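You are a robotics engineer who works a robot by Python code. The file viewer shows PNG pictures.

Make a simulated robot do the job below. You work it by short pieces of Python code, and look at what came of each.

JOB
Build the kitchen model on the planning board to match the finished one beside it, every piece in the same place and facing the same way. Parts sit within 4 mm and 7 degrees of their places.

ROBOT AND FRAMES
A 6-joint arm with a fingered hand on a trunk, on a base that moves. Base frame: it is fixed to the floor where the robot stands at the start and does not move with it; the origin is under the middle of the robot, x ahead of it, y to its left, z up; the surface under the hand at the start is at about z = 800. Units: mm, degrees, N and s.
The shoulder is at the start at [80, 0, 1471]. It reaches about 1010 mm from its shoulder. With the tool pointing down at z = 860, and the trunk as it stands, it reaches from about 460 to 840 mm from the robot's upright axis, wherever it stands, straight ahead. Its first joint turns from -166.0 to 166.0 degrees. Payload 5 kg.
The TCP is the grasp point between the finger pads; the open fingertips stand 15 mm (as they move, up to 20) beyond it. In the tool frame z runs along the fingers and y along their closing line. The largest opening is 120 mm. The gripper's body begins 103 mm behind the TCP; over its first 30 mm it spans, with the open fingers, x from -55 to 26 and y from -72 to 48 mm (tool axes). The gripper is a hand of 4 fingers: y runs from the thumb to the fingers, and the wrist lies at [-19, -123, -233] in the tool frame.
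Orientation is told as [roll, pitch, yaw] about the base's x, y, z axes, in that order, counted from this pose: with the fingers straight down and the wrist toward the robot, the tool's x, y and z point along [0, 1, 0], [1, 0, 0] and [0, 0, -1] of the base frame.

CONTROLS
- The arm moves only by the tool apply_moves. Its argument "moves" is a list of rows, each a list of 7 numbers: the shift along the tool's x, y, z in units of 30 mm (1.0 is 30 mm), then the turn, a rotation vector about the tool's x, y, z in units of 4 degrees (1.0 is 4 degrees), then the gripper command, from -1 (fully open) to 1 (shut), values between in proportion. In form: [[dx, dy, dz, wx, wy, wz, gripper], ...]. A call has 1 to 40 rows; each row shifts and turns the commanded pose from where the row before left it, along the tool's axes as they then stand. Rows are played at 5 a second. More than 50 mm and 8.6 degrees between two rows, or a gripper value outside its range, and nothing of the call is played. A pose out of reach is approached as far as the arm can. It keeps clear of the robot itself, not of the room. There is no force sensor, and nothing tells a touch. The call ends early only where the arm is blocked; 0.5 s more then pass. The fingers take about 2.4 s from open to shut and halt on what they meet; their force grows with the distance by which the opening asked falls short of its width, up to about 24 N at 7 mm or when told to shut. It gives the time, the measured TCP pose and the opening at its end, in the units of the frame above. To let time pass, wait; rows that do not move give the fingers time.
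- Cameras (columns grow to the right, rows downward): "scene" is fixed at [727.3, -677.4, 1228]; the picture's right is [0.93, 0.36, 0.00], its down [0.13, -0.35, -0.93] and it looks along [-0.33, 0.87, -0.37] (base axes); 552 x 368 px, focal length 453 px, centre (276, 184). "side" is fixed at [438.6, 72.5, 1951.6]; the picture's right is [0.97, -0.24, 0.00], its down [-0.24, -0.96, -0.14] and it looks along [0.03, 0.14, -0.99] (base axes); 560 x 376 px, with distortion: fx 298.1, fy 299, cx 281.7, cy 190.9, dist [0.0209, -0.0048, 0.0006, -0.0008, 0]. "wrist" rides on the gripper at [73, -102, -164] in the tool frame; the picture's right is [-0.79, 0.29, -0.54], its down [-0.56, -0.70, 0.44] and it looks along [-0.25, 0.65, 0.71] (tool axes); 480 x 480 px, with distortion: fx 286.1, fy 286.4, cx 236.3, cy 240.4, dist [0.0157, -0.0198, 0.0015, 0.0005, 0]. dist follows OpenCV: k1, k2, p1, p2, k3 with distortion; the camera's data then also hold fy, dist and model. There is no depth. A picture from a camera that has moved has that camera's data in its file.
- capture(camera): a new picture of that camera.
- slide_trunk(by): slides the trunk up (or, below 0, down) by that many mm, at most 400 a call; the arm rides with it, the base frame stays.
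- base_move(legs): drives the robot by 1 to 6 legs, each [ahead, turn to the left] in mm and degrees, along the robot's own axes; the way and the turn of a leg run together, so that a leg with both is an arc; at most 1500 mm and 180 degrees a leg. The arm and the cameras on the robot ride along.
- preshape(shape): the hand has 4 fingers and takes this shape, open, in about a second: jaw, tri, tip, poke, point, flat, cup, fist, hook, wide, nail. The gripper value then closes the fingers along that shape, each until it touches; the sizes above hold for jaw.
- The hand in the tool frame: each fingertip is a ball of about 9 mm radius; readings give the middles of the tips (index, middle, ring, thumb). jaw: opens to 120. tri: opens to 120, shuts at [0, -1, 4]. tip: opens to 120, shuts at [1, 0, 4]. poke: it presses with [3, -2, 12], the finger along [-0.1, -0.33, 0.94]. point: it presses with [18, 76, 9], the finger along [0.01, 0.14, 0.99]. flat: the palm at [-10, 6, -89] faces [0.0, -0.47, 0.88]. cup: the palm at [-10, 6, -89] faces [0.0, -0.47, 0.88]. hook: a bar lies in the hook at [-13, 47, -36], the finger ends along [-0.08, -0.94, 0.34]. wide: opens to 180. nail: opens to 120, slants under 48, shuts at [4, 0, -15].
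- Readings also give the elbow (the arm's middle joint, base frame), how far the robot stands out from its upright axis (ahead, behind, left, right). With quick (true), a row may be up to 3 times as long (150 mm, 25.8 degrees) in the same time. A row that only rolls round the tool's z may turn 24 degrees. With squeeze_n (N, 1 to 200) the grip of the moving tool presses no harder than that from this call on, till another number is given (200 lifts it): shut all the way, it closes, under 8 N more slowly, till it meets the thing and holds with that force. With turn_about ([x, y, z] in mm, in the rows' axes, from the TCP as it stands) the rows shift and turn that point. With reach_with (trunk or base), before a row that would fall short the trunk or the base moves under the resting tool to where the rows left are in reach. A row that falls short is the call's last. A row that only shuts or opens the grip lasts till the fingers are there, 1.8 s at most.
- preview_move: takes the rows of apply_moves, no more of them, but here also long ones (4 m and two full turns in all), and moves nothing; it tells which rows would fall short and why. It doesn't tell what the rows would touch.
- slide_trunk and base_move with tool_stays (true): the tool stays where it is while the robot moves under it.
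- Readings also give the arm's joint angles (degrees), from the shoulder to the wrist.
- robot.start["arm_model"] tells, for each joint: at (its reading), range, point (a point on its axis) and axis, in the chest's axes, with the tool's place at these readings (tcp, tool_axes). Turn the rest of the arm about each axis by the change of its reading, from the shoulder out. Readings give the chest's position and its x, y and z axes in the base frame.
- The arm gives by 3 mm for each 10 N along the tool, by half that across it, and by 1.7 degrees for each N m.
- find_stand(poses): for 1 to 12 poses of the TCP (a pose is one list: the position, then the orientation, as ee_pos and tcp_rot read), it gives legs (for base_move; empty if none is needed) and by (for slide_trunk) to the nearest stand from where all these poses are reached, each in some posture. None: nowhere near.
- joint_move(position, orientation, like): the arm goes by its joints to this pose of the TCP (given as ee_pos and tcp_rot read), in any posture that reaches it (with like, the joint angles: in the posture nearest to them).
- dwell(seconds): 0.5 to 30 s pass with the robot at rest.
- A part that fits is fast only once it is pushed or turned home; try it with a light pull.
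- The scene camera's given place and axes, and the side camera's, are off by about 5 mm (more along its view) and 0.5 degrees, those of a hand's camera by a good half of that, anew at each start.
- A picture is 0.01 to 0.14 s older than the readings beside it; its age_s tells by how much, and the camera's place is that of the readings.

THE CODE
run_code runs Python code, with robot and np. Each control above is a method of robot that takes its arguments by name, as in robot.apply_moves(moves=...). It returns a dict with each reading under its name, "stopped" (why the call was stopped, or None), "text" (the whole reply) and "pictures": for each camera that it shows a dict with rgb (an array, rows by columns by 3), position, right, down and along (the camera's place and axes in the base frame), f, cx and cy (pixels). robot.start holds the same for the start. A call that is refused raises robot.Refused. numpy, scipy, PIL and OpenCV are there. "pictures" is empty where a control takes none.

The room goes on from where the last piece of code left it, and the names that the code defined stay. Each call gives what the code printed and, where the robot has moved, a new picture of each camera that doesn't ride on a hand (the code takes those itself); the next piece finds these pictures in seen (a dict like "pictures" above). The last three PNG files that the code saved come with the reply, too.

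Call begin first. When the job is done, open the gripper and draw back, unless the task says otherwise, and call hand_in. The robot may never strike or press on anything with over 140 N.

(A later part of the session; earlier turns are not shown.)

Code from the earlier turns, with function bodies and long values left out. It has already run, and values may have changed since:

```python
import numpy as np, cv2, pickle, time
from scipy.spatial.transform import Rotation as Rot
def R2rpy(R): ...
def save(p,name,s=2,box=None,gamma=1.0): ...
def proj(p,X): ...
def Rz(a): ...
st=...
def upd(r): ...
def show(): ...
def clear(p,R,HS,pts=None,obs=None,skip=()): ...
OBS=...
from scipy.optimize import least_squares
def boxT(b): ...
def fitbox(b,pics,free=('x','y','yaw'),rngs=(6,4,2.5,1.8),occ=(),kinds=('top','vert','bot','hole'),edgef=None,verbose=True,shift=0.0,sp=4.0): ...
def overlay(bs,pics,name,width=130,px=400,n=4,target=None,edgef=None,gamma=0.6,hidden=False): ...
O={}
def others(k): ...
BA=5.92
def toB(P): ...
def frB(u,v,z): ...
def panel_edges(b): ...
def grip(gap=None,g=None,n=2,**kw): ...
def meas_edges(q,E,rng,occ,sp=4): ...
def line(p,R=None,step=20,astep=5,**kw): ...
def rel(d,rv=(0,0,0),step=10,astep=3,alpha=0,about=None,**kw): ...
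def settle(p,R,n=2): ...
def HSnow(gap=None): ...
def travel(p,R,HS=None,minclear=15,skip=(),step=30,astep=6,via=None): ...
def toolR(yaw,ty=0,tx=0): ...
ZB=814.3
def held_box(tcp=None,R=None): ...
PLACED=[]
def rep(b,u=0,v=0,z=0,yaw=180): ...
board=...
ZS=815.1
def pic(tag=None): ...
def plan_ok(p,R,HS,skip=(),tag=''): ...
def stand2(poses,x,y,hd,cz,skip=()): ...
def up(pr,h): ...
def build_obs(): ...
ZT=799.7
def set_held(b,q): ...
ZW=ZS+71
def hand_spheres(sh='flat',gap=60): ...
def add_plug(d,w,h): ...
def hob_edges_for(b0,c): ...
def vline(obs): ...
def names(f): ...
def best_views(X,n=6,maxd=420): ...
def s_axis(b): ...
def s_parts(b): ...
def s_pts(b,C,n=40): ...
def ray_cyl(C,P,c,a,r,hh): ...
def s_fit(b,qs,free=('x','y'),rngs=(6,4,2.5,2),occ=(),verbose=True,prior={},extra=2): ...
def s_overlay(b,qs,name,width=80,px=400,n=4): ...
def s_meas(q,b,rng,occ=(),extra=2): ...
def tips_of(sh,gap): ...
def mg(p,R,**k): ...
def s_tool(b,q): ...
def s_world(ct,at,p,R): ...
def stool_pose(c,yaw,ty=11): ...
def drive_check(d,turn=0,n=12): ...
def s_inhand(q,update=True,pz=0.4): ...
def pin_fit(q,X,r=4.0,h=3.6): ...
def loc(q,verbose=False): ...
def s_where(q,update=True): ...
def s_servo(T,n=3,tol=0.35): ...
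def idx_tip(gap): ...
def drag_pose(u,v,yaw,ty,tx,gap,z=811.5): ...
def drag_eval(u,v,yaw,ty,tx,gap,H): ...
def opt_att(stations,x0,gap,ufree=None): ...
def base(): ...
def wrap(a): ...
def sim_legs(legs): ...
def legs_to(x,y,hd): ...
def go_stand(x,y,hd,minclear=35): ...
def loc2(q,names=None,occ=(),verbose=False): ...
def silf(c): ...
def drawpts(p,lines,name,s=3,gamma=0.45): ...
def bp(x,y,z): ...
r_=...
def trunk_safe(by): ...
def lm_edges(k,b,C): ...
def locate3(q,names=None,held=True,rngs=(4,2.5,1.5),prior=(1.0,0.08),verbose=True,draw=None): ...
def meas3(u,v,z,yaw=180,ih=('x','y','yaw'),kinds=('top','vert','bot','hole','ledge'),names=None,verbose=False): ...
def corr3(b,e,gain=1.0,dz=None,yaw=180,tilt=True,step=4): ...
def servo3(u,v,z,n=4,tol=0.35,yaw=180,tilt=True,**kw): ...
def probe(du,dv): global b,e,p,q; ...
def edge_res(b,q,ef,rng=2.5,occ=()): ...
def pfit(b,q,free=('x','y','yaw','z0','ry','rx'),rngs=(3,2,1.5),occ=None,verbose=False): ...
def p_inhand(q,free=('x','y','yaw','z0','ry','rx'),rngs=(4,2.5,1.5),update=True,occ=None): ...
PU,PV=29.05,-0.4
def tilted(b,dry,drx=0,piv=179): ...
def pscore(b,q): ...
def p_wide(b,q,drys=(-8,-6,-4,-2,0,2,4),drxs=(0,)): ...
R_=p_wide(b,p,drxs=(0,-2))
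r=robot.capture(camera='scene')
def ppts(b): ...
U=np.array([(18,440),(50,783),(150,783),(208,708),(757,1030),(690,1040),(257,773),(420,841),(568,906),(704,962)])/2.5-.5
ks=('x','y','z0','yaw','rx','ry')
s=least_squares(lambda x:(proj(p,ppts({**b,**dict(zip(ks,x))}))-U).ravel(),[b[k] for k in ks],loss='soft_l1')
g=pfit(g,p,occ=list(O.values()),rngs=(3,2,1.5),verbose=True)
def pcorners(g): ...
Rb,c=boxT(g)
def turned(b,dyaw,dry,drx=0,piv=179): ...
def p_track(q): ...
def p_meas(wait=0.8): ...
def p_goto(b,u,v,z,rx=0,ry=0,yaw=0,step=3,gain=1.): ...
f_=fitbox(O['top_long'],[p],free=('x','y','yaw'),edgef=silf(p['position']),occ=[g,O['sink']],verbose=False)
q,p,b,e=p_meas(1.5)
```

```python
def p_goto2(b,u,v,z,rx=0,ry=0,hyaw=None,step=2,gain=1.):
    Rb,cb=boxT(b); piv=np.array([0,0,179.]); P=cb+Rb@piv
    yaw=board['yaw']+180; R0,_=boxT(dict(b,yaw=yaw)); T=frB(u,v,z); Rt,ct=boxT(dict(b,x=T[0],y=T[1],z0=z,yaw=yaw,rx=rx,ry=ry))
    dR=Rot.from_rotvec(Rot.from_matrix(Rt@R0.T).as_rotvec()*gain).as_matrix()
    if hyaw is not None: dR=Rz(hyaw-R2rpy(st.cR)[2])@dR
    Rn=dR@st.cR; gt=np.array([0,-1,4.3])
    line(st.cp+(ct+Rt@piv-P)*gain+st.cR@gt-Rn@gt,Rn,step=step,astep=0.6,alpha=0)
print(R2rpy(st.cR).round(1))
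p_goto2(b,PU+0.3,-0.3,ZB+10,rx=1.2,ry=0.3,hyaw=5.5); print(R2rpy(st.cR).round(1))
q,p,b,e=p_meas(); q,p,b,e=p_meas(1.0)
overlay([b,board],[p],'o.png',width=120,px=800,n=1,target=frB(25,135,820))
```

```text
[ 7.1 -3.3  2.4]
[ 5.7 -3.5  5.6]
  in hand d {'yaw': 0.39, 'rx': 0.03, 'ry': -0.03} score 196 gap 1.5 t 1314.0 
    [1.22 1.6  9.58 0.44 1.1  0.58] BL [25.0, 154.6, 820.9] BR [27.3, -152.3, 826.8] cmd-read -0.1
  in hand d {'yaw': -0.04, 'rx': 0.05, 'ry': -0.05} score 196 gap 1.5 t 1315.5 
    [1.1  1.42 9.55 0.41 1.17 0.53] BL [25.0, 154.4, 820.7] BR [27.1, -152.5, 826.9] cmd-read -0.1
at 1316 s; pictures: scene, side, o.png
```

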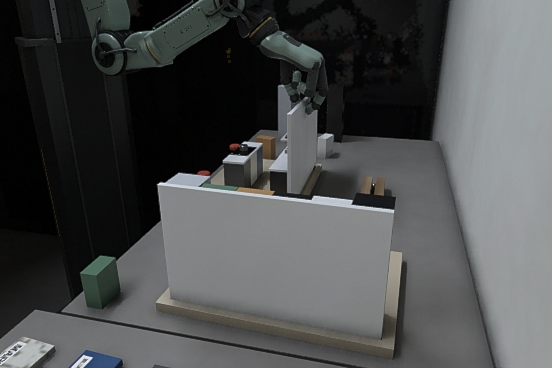

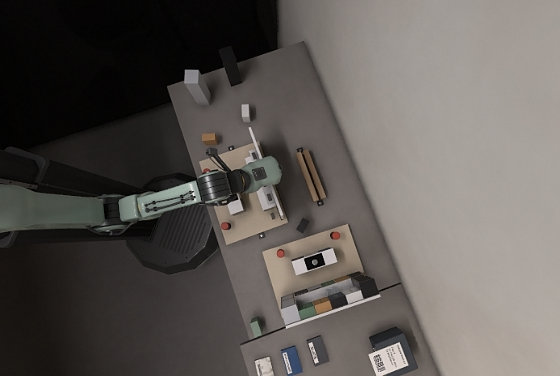

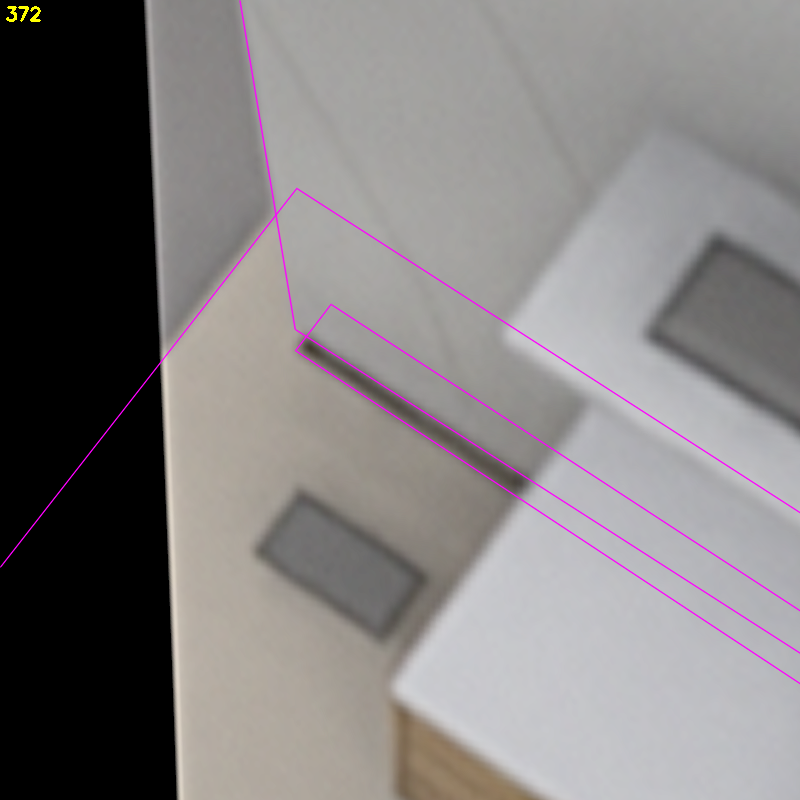

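```python
def relB(du,dv,dz,rv=(0,0,0),**k): rel(Rz(BA)@np.array([du,dv,dz],float),**k)
relB(0,-1.5,-3.5,step=1.5); q,p,b,e=p_meas(0.5)
c=pcorners(b)['BLf']; relB(0,np.clip(153.0-c[1],-1,1)*0.8,-2.2,step=1.2); q,p,b,e=p_meas(0.5)
c=pcorners(b)['BLf']
if 152.2<c[1]<153.8 and 24.4<c[0]<25.8: relB(0,0,-3,step=1); q,p,b,e=p_meas(0.5)
overlay([b,board],[p],'o.png',width=120,px=800,n=1,target=frB(25,135,820))
```

```text
in hand d {'yaw': -1.17, 'rx': 0.37, 'ry': 0.34} score 202 gap 1.6 t 1317.3 
    [ 1.21 -0.67  6.36 -0.74  1.54  0.92] BL [28.2, 152.4, 816.5] BR [24.1, -154.4, 824.7] cmd-read -0.4
  in hand d {'yaw': -0.08, 'rx': -0.8, 'ry': -0.47} score 208 gap 3.0 t 1319.2 
    [ 0.85  1.16  3.57 -0.85  0.72  0.4 ] BL [28.1, 154.3, 815.9] BR [23.5, -152.6, 819.8] cmd-read 0.4
at 1319 s; pictures: scene, side, o.png
```

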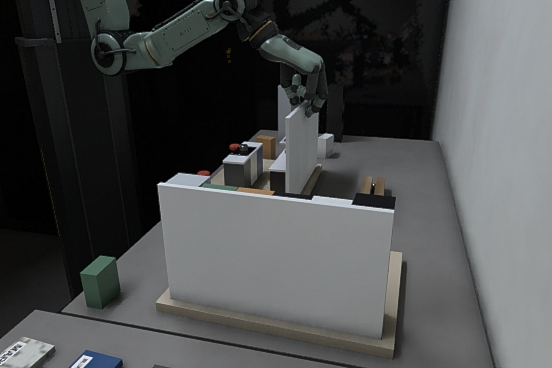

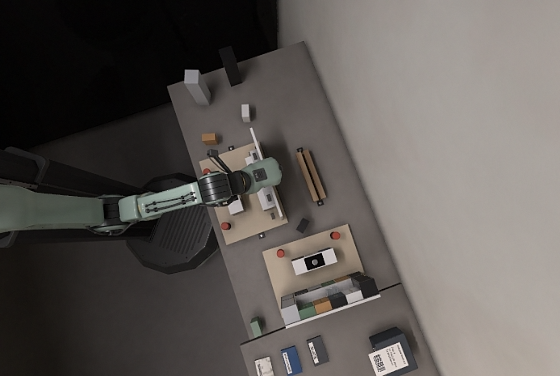

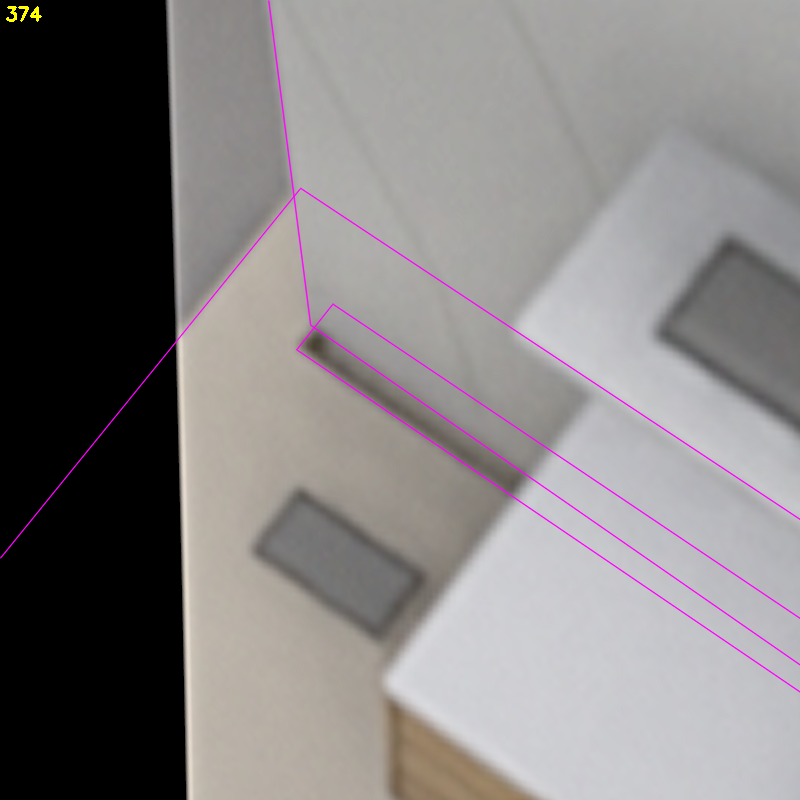

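```python
relB(0,0,3,step=1.5)
b_=dict(b,z0=b['z0']+3)
p_goto2(b_,PU-0.3,-3.0,ZB+10,rx=1.7,ry=0.45,hyaw=6.0)
q,p,b,e=p_meas(0.6)
relB(0,0,-3,step=1); q,p,b,e=p_meas(0.5)
overlay([b,board],[p],'o.png',width=120,px=800,n=1,target=frB(25,135,820))
```

```text
in hand d {'yaw': 0.05, 'rx': -0.15, 'ry': 0.4} score 203 gap 3.0 t 1321.6 
    [ 0.37 -2.61 10.54 -0.29  1.68  0.66] BL [26.2, 150.4, 820.3] BR [24.5, -156.4, 829.3] cmd-read -0.3
  in hand d {'yaw': -0.71, 'rx': 0.81, 'ry': 0.93} score 210 gap 2.3 t 1323.5 
    [ 2.14 -5.37  7.08 -0.91  2.57  1.69] BL [29.8, 147.6, 814.4] BR [24.5, -159.0, 828.1] cmd-read 0.1
at 1324 s; pictures: scene, side, o.png
```

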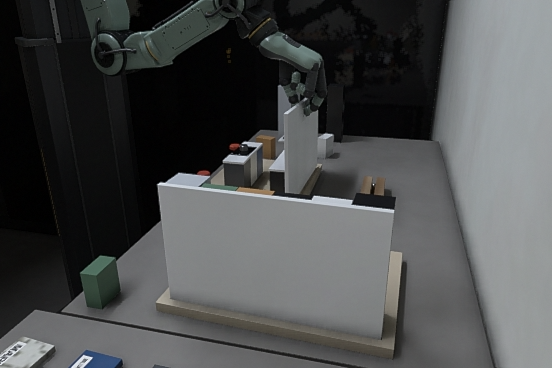

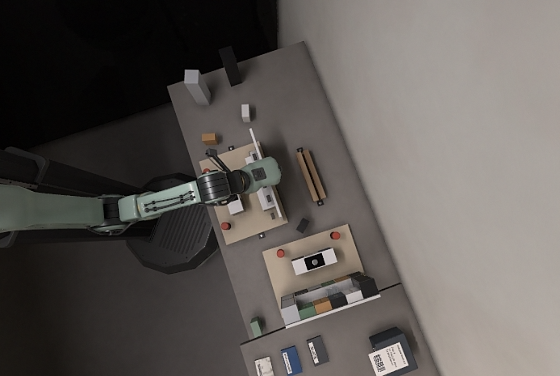

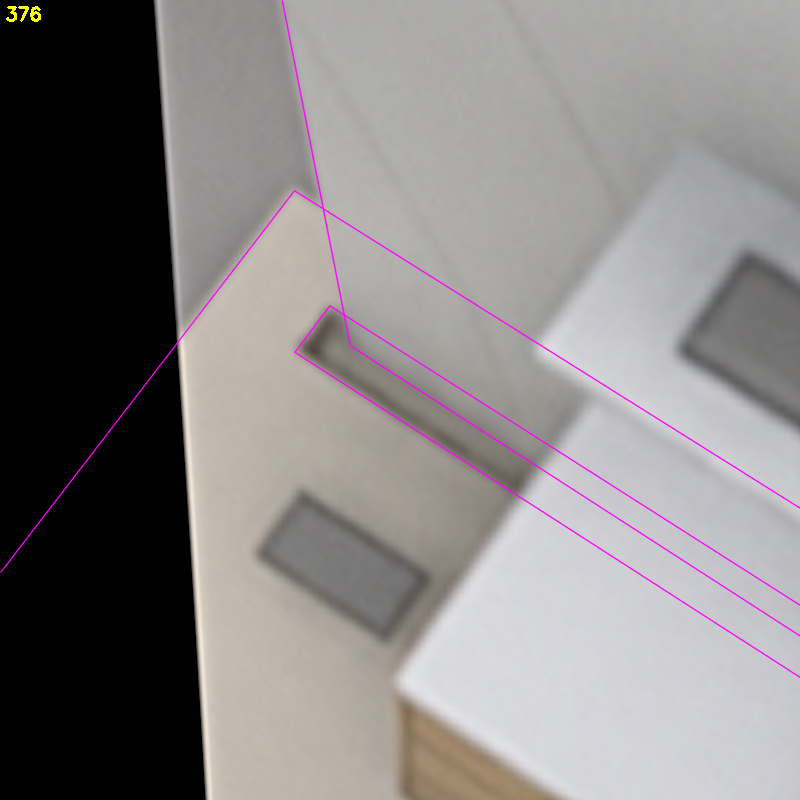

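```python
GT=np.array([0,-1,4.3])
def p_step(du=0,dv=0,dz=0,drx=0,dry=0,dyaw=0,n=3):
    rv=Rz(BA+180)@np.radians([drx,dry,0.])+np.radians([0,0,dyaw]); Rn=Rot.from_rotvec(rv).as_matrix()@st.cR
    pn=st.cp+Rz(BA)@np.array([du,dv,dz],float)+st.cR@GT-Rn@GT
    line(pn,Rn,step=max(np.linalg.norm(pn-st.cp)/n,0.3),astep=max(np.degrees(np.linalg.norm(rv))/n,0.1),alpha=0)
b2=turned(b,0,1.0,0.); print('check sign',(boxT(b2)[0]@boxT(b)[0].T).round(3)[:,2], Rot.from_rotvec(Rz(BA+180)@np.radians([0,1.,0])).as_matrix().round(3)[:,2])
p_step(dz=-1.0,dry=-0.8,n=4); q,p,b,e=p_meas(0)
p_step(dz=-0.5,dry=-0.7,n=4); q,p,b,e=p_meas(0)
overlay([b,board],[p],'o.png',width=120,px=800,n=1,target=frB(25,135,820))
```

```text
check sign [-0.02 -0.    1.  ] [-0.02 -0.    1.  ]
  in hand d {'yaw': -0.03, 'rx': -0.05, 'ry': 0.3} score 206 gap 2.3 t 1325.0 
    [ 1.97 -4.59  5.63 -0.88  2.68  1.59] BL [29.5, 148.4, 812.6] BR [24.4, -158.2, 827.0] cmd-read 0.5
  in hand d {'yaw': -0.04, 'rx': -0.7, 'ry': 0.61} score 205 gap 2.3 t 1326.6 
    [ 1.65 -4.03  4.5  -0.84  2.11  1.29] BL [29.0, 149.0, 813.1] BR [24.2, -157.7, 824.3] cmd-read 0.8
at 1327 s; pictures: scene, side, o.png
```

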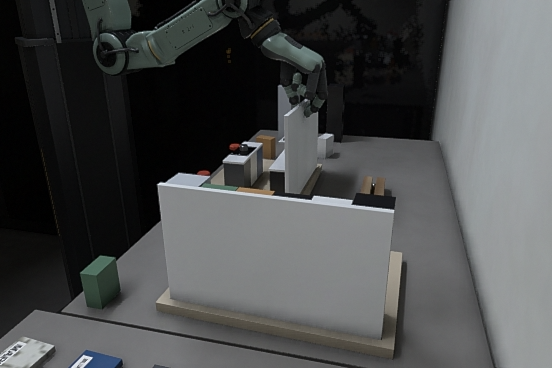

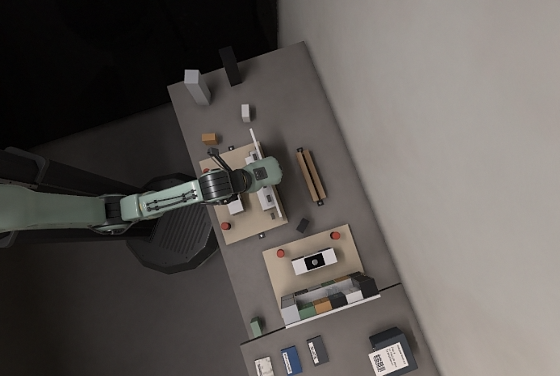

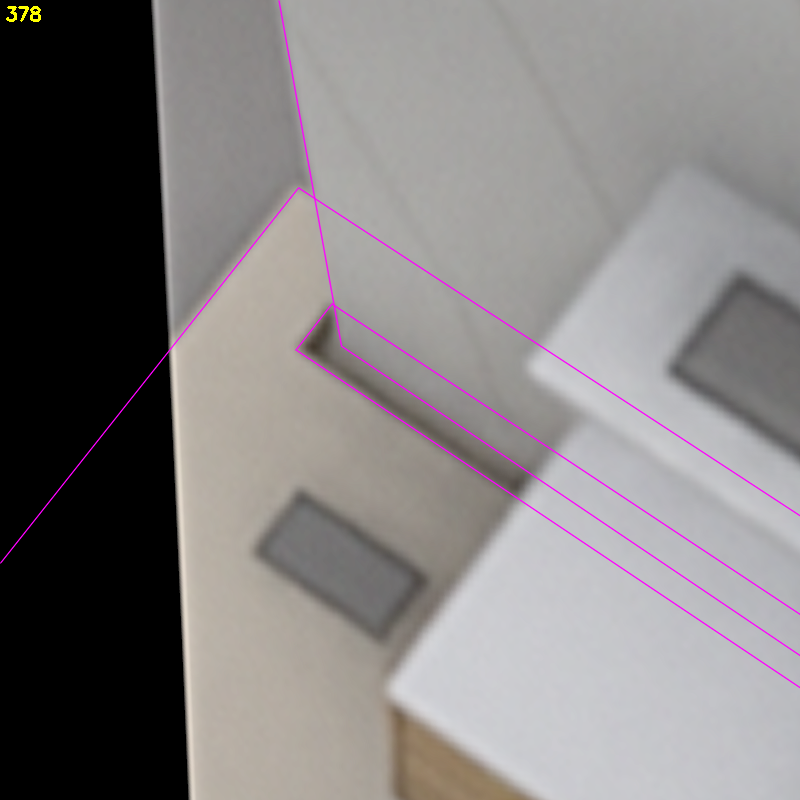

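```python
p_step(dz=3.5,du=1.2,n=4); q,p,b,e=p_meas(0.5)
p_step(dry=-1.2,n=4); q,p,b,e=p_meas(0.5); print(R2rpy(st.cR).round(1))
f_=fitbox(O['top_long'],[p],free=('x','y','yaw'),edgef=silf(p['position']),occ=[b,O['sink']],verbose=False); print('worktop',rep(f_,0,0,ZW))
overlay([b,board],[p],'o.png',width=120,px=800,n=1,target=frB(25,135,820))
```

```text
in hand d {'yaw': 0.2, 'rx': 0.52, 'ry': -0.63} score 202 gap 2.4 t 1328.7 
    [ 0.53 -5.69  8.84 -0.64  2.7   0.63] BL [27.3, 147.3, 815.9] BR [23.7, -159.4, 830.3] cmd-read 0.8
  in hand d {'yaw': 0.29, 'rx': -0.06, 'ry': 1.03} score 207 gap 2.4 t 1330.8 
    [ 0.23 -4.73  8.84 -0.32  2.3   0.54] BL [26.1, 148.3, 816.9] BR [24.3, -158.5, 829.3] cmd-read -0.2
[ 4.8 -0.8  6.1]
worktop [-0.29 -0.37  0.   -0.13  0.    0.  ]
at 1331 s; pictures: scene, side, o.png
```

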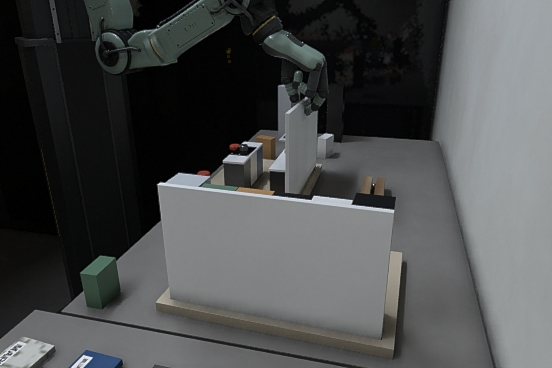

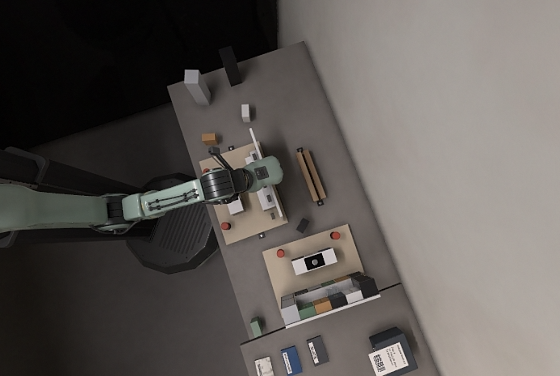

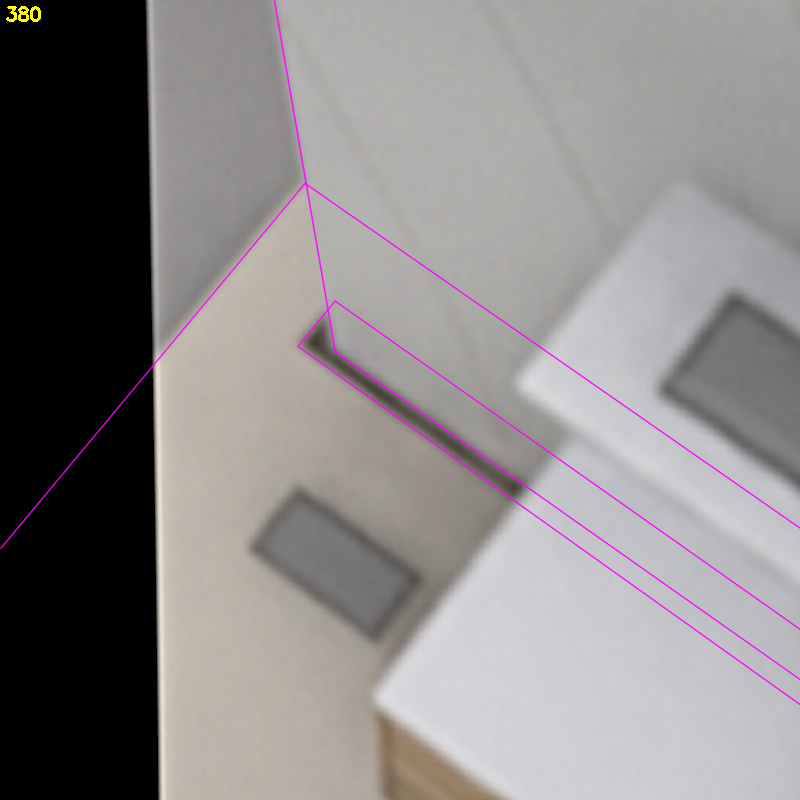

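```python
p_step(du=1.2,dv=2.0,dry=-0.5,n=3); q,p,b,e=p_meas(0)
c=pcorners(b)['BLf']
if 24.3<c[0]<25.7:
    p_step(dz=-4.5,n=4); q,p,b,e=p_meas(0)
    p_step(dz=-2.5,n=3); q,p,b,e=p_meas(0)
overlay([b,board],[p],'o.png',width=120,px=800,n=1,target=frB(25,135,820))
```

```text
in hand d {'yaw': -0.0, 'rx': 0.06, 'ry': 0.11} score 197 gap 2.4 t 1332.4 
    [-0.09 -2.69  9.31 -0.33  2.5   0.2 ] BL [25.8, 150.3, 816.9] BR [24.0, -156.4, 830.3] cmd-read 0.5
at 1332 s; pictures: scene, side, o.png
```

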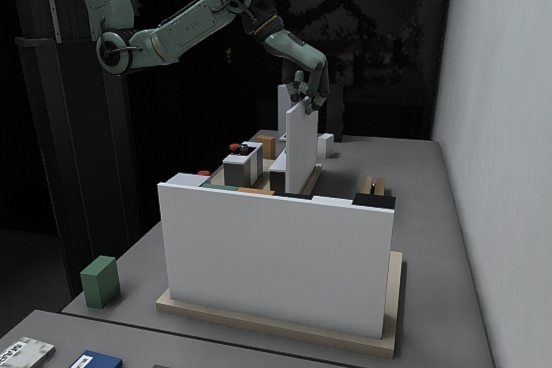

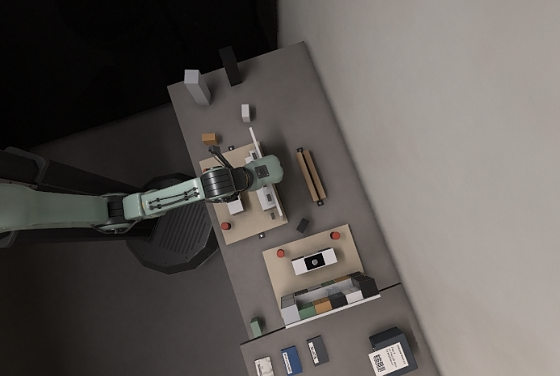

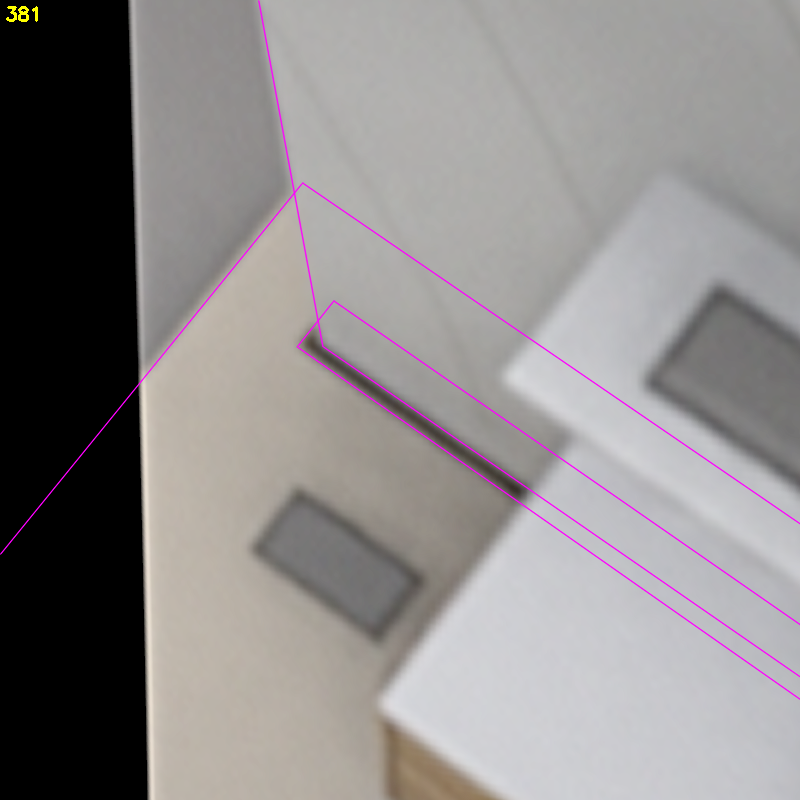

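```python
p_step(du=1.1,dry=-0.4,n=3); q,p,b,e=p_meas(0)
c=pcorners(b)['BLf']
if 24.2<c[0]<25.65:
    p_step(dz=-4.5,n=4); q,p,b,e=p_meas(0)
    p_step(dz=-2.5,n=3); q,p,b,e=p_meas(0)
overlay([b,board],[p],'o.png',width=120,px=800,n=1,target=frB(25,135,820))
```

```text
in hand d {'yaw': 0.0, 'rx': -0.26, 'ry': -0.12} score 201 gap 2.4 t 1333.7 
    [-0.21 -3.    9.08 -0.31  2.4  -0.32] BL [25.6, 150.0, 817.0] BR [24.0, -156.7, 829.8] cmd-read -1.0
  in hand d {'yaw': 0.26, 'rx': 0.16, 'ry': 0.15} score 191 gap 1.1 t 1335.2 
    [-0.26 -2.84  4.96 -0.11  2.47 -0.24] BL [25.0, 150.1, 812.7] BR [24.5, -156.6, 825.9] cmd-read -0.6
  in hand d {'yaw': -0.05, 'rx': -0.03, 'ry': -0.3} score 190 gap 1.1 t 1336.5 
    [-0.33 -3.28  2.21 -0.16  2.47 -0.54] BL [25.0, 149.7, 809.9] BR [24.3, -157.0, 823.2] cmd-read -1.0
at 1337 s; pictures: scene, side, o.png
```

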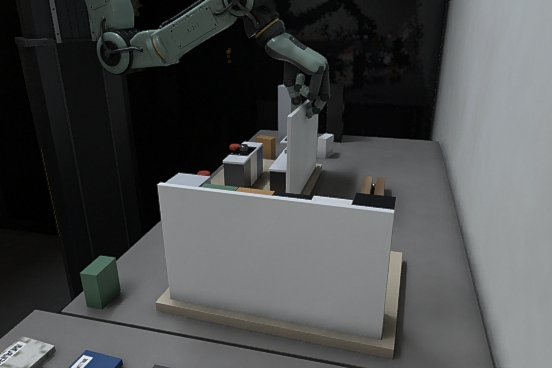

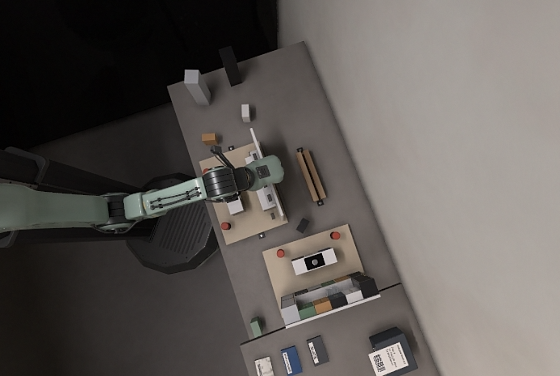

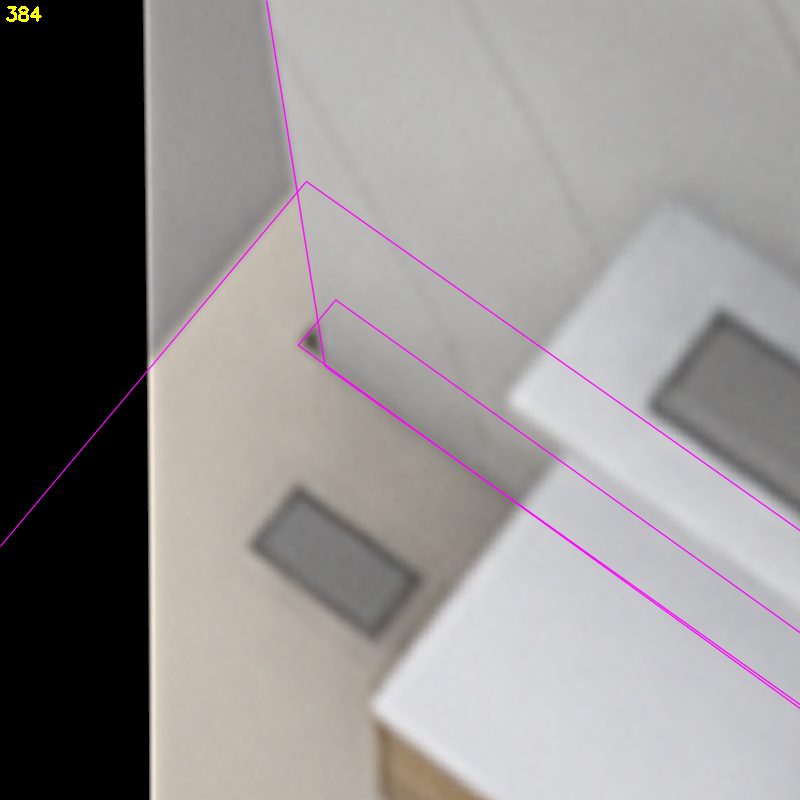

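```python
def unroll(a,dv=0,dz=0,du=0,dry=0):
    p_step(du=du,dv=dv-179*np.sin(np.radians(a)),dz=dz-153.5*np.sin(np.radians(a)),drx=-a,dry=dry,n=4)
unroll(0.6,dv=3.4,du=-1.2,dry=0.6); q,p,b,e=p_meas(0)
c=pcorners(b); unroll(0.6,dv=np.clip(153.6-c['BLf'][1],-1,2)); q,p,b,e=p_meas(0)
overlay([b,board],[p],'o.png',width=120,px=800,n=1,target=frB(25,135,820))
```

```text
in hand d {'yaw': 0.08, 'rx': -0.09, 'ry': -0.08} score 199 gap 1.1 t 1338.2 
    [-0.53 -0.29  0.83 -0.02  1.68 -0.23] BL [24.5, 152.7, 810.6] BR [24.4, -154.1, 819.6] cmd-read -1.1
  in hand d {'yaw': 0.12, 'rx': -0.04, 'ry': 0.21} score 197 gap 1.1 t 1339.7 
    [-0.22  0.41 -1.17  0.11  1.23 -0.11] BL [24.5, 153.5, 809.8] BR [25.0, -153.5, 816.4] cmd-read -0.3
at 1340 s; pictures: scene, side, o.png
```

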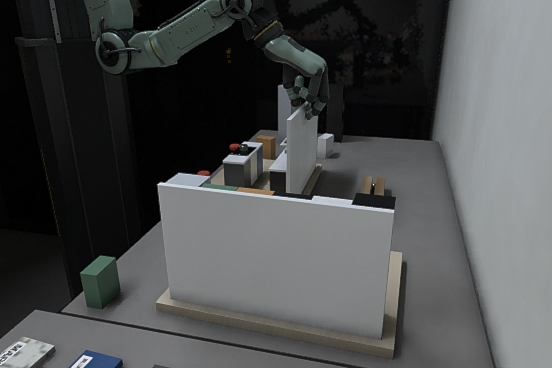

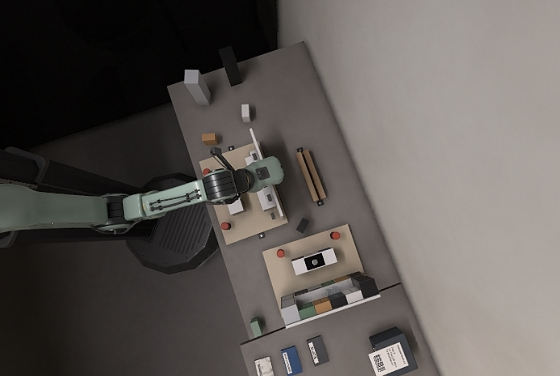

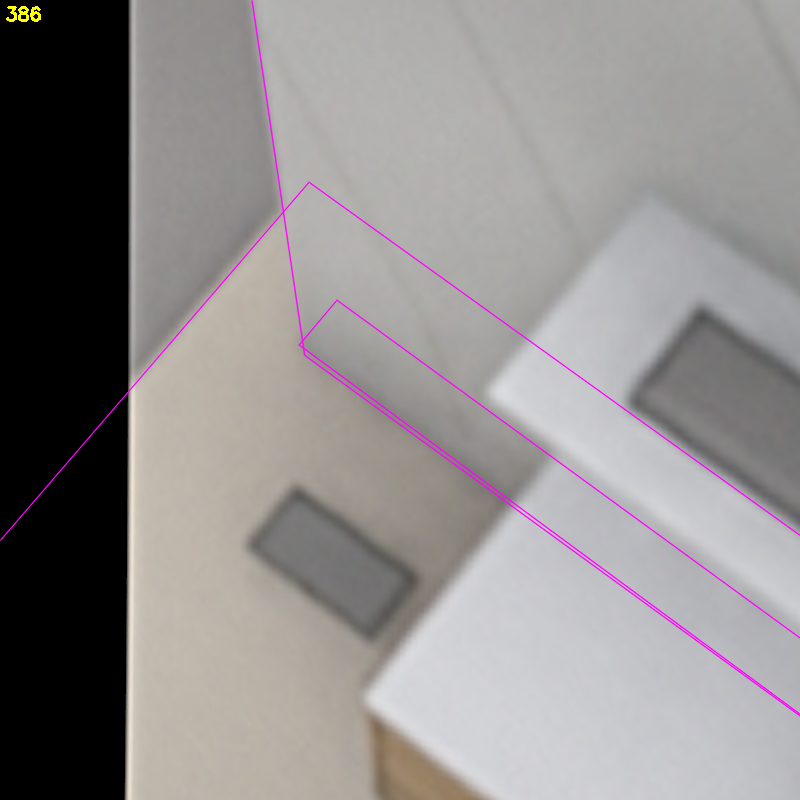

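```python
unroll(0.65,dv=0.1); q,p,b,e=p_meas(0)
unroll(max(e[4],0),dv=np.clip(153.3-pcorners(b)['BLf'][1],-1,1)); q,p,b,e=p_meas(0)
for i in range(4):
    z0=b['z0']; p_step(dz=-2.0,n=3); q,p,b,e=p_meas(0)
    if z0-b['z0']<0.9 and st.cp[2]-q['tcp'][2]<-0.8: break
r=robot.capture(camera='scene'); save(r['pictures']['scene'],'s.png',7,box=(255,60,365,210),gamma=0.7)
```

```text
in hand d {'yaw': 0.01, 'rx': 0.1, 'ry': -0.3} score 191 gap 1.1 t 1341.6 
    [-0.32 -0.32 -3.19  0.09  0.64 -0.01] BL [24.4, 152.8, 809.4] BR [24.9, -154.2, 812.8] cmd-read -0.0
  in hand d {'yaw': 0.04, 'rx': 0.22, 'ry': 0.16} score 184 gap 1.1 t 1343.0 
    [-0.37  1.02 -5.38  0.09 -0.15 -0.13] BL [24.4, 154.1, 809.3] BR [24.8, -152.9, 808.5] cmd-read -0.2
  in hand d {'yaw': -0.01, 'rx': -0.03, 'ry': 0.05} score 183 gap 1.1 t 1344.3 
    [-0.3   1.15 -7.04  0.07 -0.18 -0.04] BL [24.5, 154.2, 807.7] BR [24.9, -152.7, 806.8] cmd-read -0.8
  in hand d {'yaw': -0.01, 'rx': 0.01, 'ry': -0.16} score 186 gap 1.1 t 1345.6 
    [-0.3   1.21 -9.27  0.06 -0.17 -0.25] BL [24.5, 154.3, 805.5] BR [24.8, -152.7, 804.6] cmd-read 0.2
  in hand d {'yaw': -0.0, 'rx': -0.02, 'ry': 0.16} score 183 gap 1.1 t 1346.8 
    [ -0.25   1.21 -11.35   0.1   -0.24  -0.05] BL [24.5, 154.3, 803.6] BR [25.0, -152.7, 802.3] cmd-read 0.5
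  in hand d {'yaw': 0.01, 'rx': 0.18, 'ry': -0.27} score 179 gap 1.1 t 1348.2 
    [ -0.34   0.57 -14.19   0.09   0.01  -0.36] BL [24.4, 153.7, 800.1] BR [24.9, -153.3, 800.2] cmd-read 0.3
at 1348 s; pictures: scene, side, s.png
```

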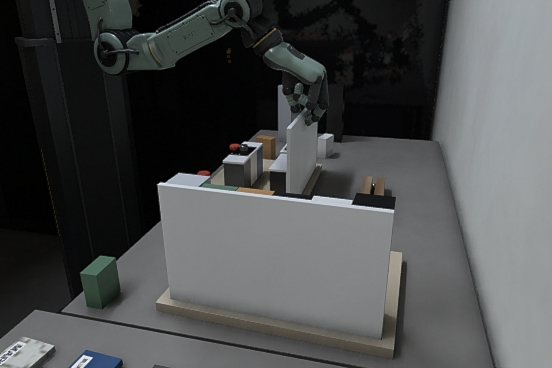

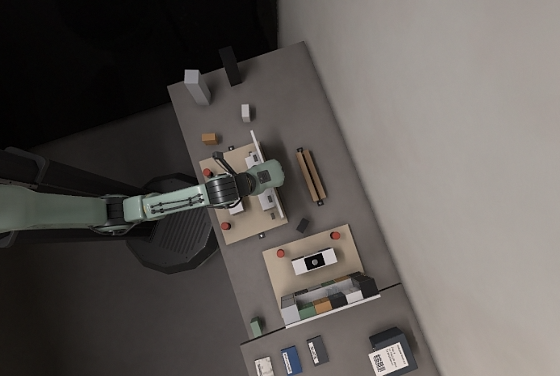

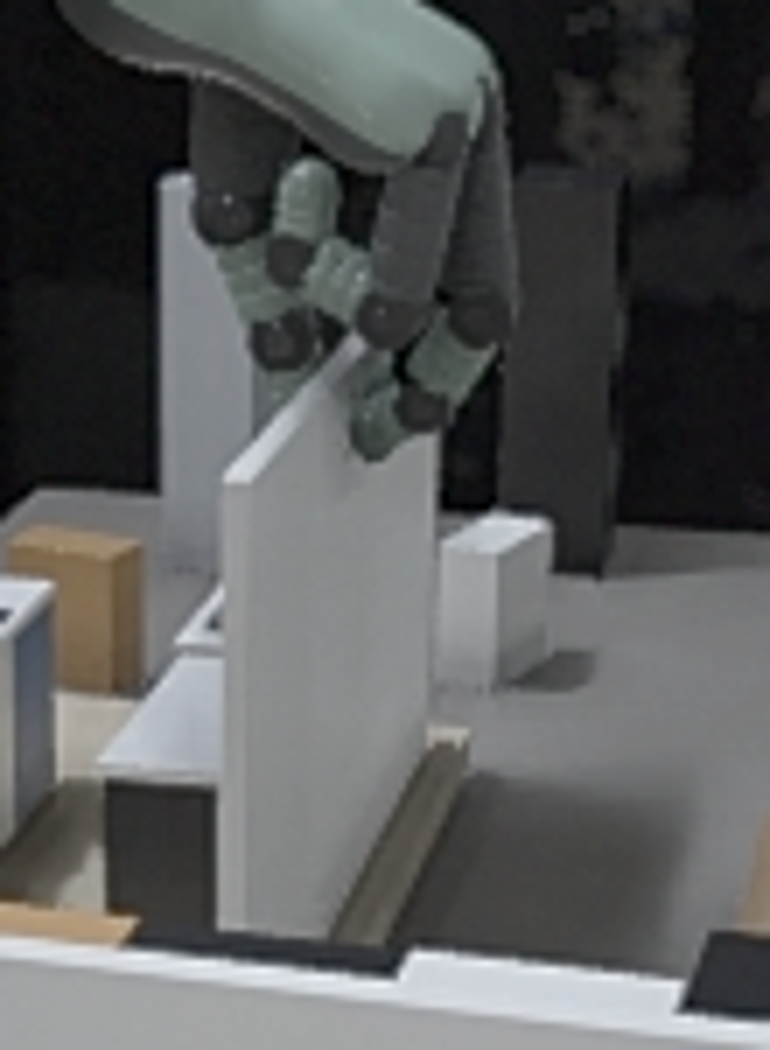

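```python
p_step(dz=-1.6,n=3); q,p,b,e=p_meas(0)
p_step(dz=-1.2,n=3); q,p,b,e=p_meas(0); print(q['tcp'].round(1),st.cp.round(1),b['z0']+b['h'],b['z0']+b['lz'])
```

```text
in hand d {'yaw': -0.01, 'rx': 0.1, 'ry': 0.18} score 174 gap 1.1 t 1349.6 
    [ -0.2    0.08 -14.38   0.09   0.08  -0.11] BL [24.5, 153.2, 799.7] BR [25.0, -153.8, 800.1] cmd-read -0.8
  in hand d {'yaw': 0.01, 'rx': 0.0, 'ry': -0.06} score 179 gap 1.1 t 1350.7 
    [ -0.29   0.08 -14.4    0.11   0.1   -0.19] BL [24.4, 153.2, 799.6] BR [25.0, -153.8, 800.2] cmd-read -2.0
[438.2 272.7 983.9] [439.  273.  981.9] 996.3208906429842 929.6961282098055
at 1351 s; pictures: scene, side
```

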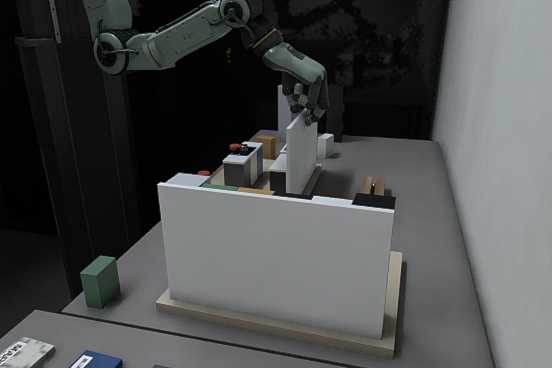

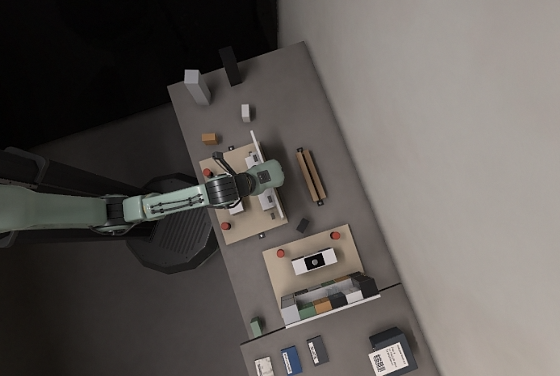

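```python
p_step(dz=1.8,dry=1.5,du=-0.3,n=4); q,p,b,e=p_meas(0)
pb=dict(b)
grip(10,n=3,squeeze_n=12); grip(40); st.held=None; O['panel']=pb; build_obs()
q=pic(); p=locate3(q); g=pfit(pb,p,occ=others('panel'),rngs=(5,3,2,1.5)); print(rep(g,PU,PV,ZB),pscore(g,p))
rel([0,0,45],step=10); qa=pic(); p=locate3(qa); g=pfit(g,p,occ=others('panel'),rngs=(5,3,2,1.5)); print(rep(g,PU,PV,ZB))
O['panel']=g; build_obs(); overlay([g],[p],'o.png',width=420,px=900,n=1,edgef=panel_edges); show()
```

```text
in hand d {'yaw': 0.07, 'rx': 0.03, 'ry': -1.25} score 178 gap 1.1 t 1352.6 
    [ -0.     0.87 -14.27   0.23   0.05   0.05] BL [24.4, 153.9, 799.9] BR [25.6, -153.0, 800.2] cmd-read -0.1
loc3 n 203 e [-0.55  0.35  0.34 -0.14  0.    0.1 ] mad 0.22 {'board': 17, 'orange': 30, 'green': 14, 'dish': 12, 'oven': 13, 'top_long': 95, 'stud': 22}
[  0.08   0.87 -14.46   0.11   0.12  -0.01] 108
loc3 n 172 e [ 0.74  0.58 -0.   -0.11 -0.01  0.02] mad 0.19 {'board': 19, 'orange': 18, 'green': 13, 'dish': 7, 'top_isl': 1, 'oven': 12, 'top_long': 80, 'stud': 22}
[  0.     0.79 -14.44   0.1    0.12  -0.05]
t 1357.9 p [438.8, 272.4, 1026.5] rot [7.3, -2.0, 6.1] gap 39.0 q [-27.0, 8.1, 0.0, 111.9, 12.8, -82.5, -6.1] base [-161.1, 289.3, -32.0] chestz 1512.3
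at 1358 s; pictures: scene, side, o.png
```

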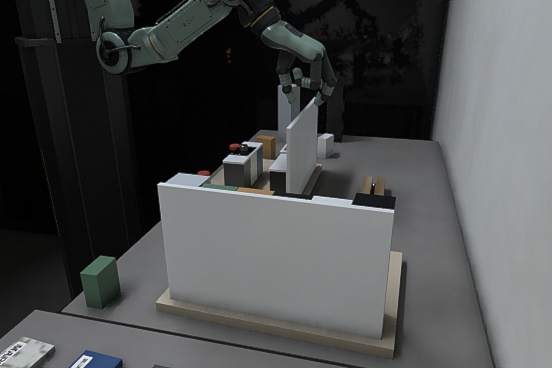

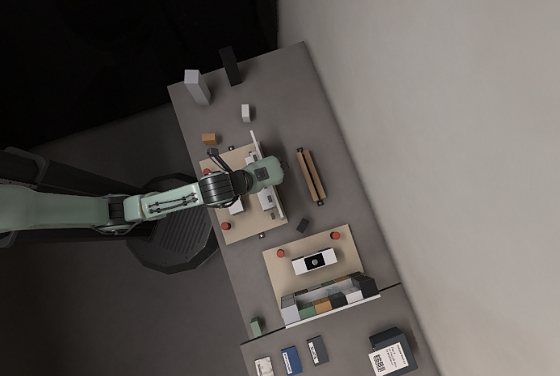

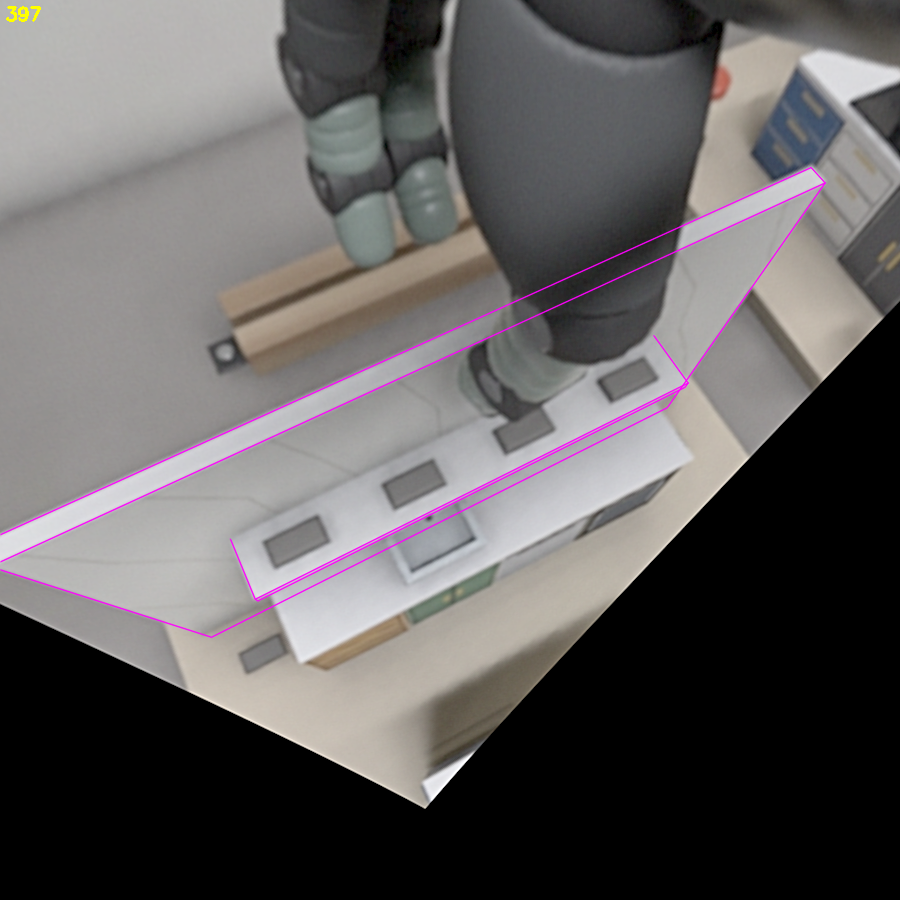

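```python
PLACED.append('panel'); print(OBS['panel'],OBS['ledge'])
H3=hand_spheres('tri',58)
def tall_pose(x,y,yaw,z0,ty=-8,depth=11,fw=2):
    R=toolR(yaw-90,ty,0); c=np.array([x,y,z0+177-depth])+Rz(yaw)@np.array([fw,0,0]); return c-R@np.array([0,-1.0,4.4]),R
for v in (127.8,-127.8):
  X=frB(0,v,0)
  for ty in (0,-6,-12):
    print(v,ty,[ (d_,fw,round((c_:=clear(*tall_pose(X[0],X[1],BA+180,ZS,ty,d_,fw),H3))[0],1),c_[1]) for d_ in (9,13) for fw in (0,3)])
XK=frB(0,127.8,0); XF=frB(0,-127.8,0)
pk=tall_pose(401.3,724.3,186.2,ZT); pf=tall_pose(263.9,670.3,165.1,ZT); qk=tall_pose(XK[0],XK[1],BA+180,ZS); qf=tall_pose(XF[0],XF[1],BA+180,ZS)
for nm,PS in (('K pick',up(pk,70)),('K put',up(qk,25)),('F pick',up(pf,70)),('F put',up(qf,25))):
    print(nm)
    for xy in ((-161,289),(-250,250),(-250,150),(-150,400),(-250,400),(-300,300),(-100,480)):
        print('  ',xy,[[None if (r_:=stand2(PS,xy[0],xy[1],hd,cz)) is None else round(r_[0]) for cz in (1555,1500)] for hd in (-32,10,50)],end='')
    print()
```

```text
(array([436.8 , 272.68, 898.07]), (np.float64(4.368717870788967), 153.4911536931231, 98.21238121658938), 186.01585708697152) ((np.float64(419.49035382120576), np.float64(270.9237189230691), np.float64(929.1718265035432)), (13.35, 100.3, np.float64(3.5)), 186.01585708697152)
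127.8 0 [(9, 0, np.float64(9.1), 'panel'), (9, 3, np.float64(11.3), 'panel'), (13, 0, np.float64(9.1), 'panel'), (13, 3, np.float64(11.3), 'panel')]
127.8 -6 [(9, 0, np.float64(9.1), 'panel'), (9, 3, np.float64(11.4), 'panel'), (13, 0, np.float64(9.1), 'panel'), (13, 3, np.float64(11.4), 'panel')]
127.8 -12 [(9, 0, np.float64(9.2), 'panel'), (9, 3, np.float64(11.5), 'panel'), (13, 0, np.float64(9.2), 'panel'), (13, 3, np.float64(11.5), 'panel')]
-127.8 0 [(9, 0, np.float64(3.7), 'panel'), (9, 3, np.float64(6.7), 'panel'), (13, 0, np.float64(3.5), 'panel'), (13, 3, np.float64(6.4), 'panel')]
-127.8 -6 [(9, 0, np.float64(4.5), 'panel'), (9, 3, np.float64(7.5), 'panel'), (13, 0, np.float64(4.5), 'panel'), (13, 3, np.float64(7.5), 'panel')]
-127.8 -12 [(9, 0, np.float64(4.6), 'panel'), (9, 3, np.float64(7.6), 'panel'), (13, 0, np.float64(4.6), 'panel'), (13, 3, np.float64(7.6), 'panel')]
K pick
   (-161, 289) [[38, 31], [32, 25], [30, 23]]   (-250, 250) [[None, None], [5, 30], [None, 29]]   (-250, 150) [[None, None], [None, None], [None, None]]   (-150, 400) [[28, 21], [23, 16], [20, 14]]   (-250, 400) [[32, 28], [29, 22], [27, 20]]   (-300, 300) [[None, None], [None, 14], [None, None]]   (-100, 480) [[20, 13], [15, 8], [12, 6]]
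K put
   (-161, 289) [[15, 9], [11, 4], [9, 3]]   (-250, 250) [[24, 17], [19, 12], [19, 12]]   (-250, 150) [[31, 24], [26, 19], [25, 18]]   (-150, 400) [[7, 1], [3, -3], [3, -3]]   (-250, 400) [[15, 8], [11, 5], [13, 6]]   (-300, 300) [[26, 18], [21, 14], [23, 16]]   (-100, 480) [[-1, -7], [-4, -11], [-4, -10]]
F pick
   (-161, 289) [[24, 25], [17, 19], [16, 18]]   (-250, 250) [[37, 32], [30, 28], [30, 26]]   (-250, 150) [[44, 41], [41, 35], [39, 33]]   (-150, 400) [[13, 15], [7, 9], [9, 11]]   (-250, 400) [[25, 23], [20, 19], [22, 17]]   (-300, 300) [[39, 31], [33, 27], [33, 25]]   (-100, 480) [[1, 3], [-3, -2], [-1, 1]]
F put
   (-161, 289) [[4, -3], [1, -5], [5, -2]]   (-250, 250) [[15, 8], [13, 6], [None, 11]]   (-250, 150) [[17, 11], [14, 7], [17, 10]]   (-150, 400) [[2, -5], [2, -5], [None, 2]]   (-250, 400) [[None, 11], [None, None], [None, None]]   (-300, 300) [[None, 11], [None, None], [None, None]]   (-100, 480) [[-2, -9], [1, -7], [None, None]]
at 1358 s; pictures: none, as the robot has not moved
```

```python
trunk_safe(1555-st.chest[2]); grip(64)
pg,Rg=tall_pose(O['tallK']['x'],O['tallK']['y'],O['tallK']['yaw'],ZT,ty=-6,depth=11,fw=2.5); H=HSnow()
for h in (0,50): plan_ok(pg+[0,0,h],Rg,H,skip=('tallK',))
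travel(pg+[-15,-30,55],Rg,minclear=14); qa=pic()
travel(pg+[0,0,35],Rg,minclear=6,step=12); settle(pg+[0,0,35],Rg); qb=pic(); show()
b1=fitbox(O['tallK'],[qa],free=('x','y','yaw'),rngs=(5,3,2,1.5)); b2=fitbox(O['tallK'],[qb],free=('x','y','yaw'),rngs=(5,3,2,1.5))
overlay([b2],[qa,qb],'o.png',width=240,px=700,n=2,gamma=0.4)
```

```text
trunk clear (np.float64(25.398081008443995), 'panel')
t 1360.0 p [440.4, 273.0, 1069.3] rot [7.3, -2.0, 6.1] gap 39.0 q [-27.0, 8.3, 0.0, 112.2, 12.8, -82.9, -6.0] base [-161.1, 289.3, -32.0] chestz 1552.1
 clear 96.9 fridge marg 39.4
 clear 107.1 fridge marg 40.1
t 1368.9 p [397.9, 726.3, 1006.0] rot [-6.2, -0.1, 96.3] gap 61.4 q [-67.4, 36.2, 0.0, 59.1, 30.4, -73.0, -66.2] base [-161.1, 289.3, -32.0] chestz 1551.0
{'x': 401.12, 'y': 722.86, 'yaw': 183.9} n 171 views 1 mad 0.16
{'x': 401.53, 'y': 723.46, 'yaw': 183.6} n 178 views 1 mad 0.17
at 1369 s; pictures: scene, side, o.png
```

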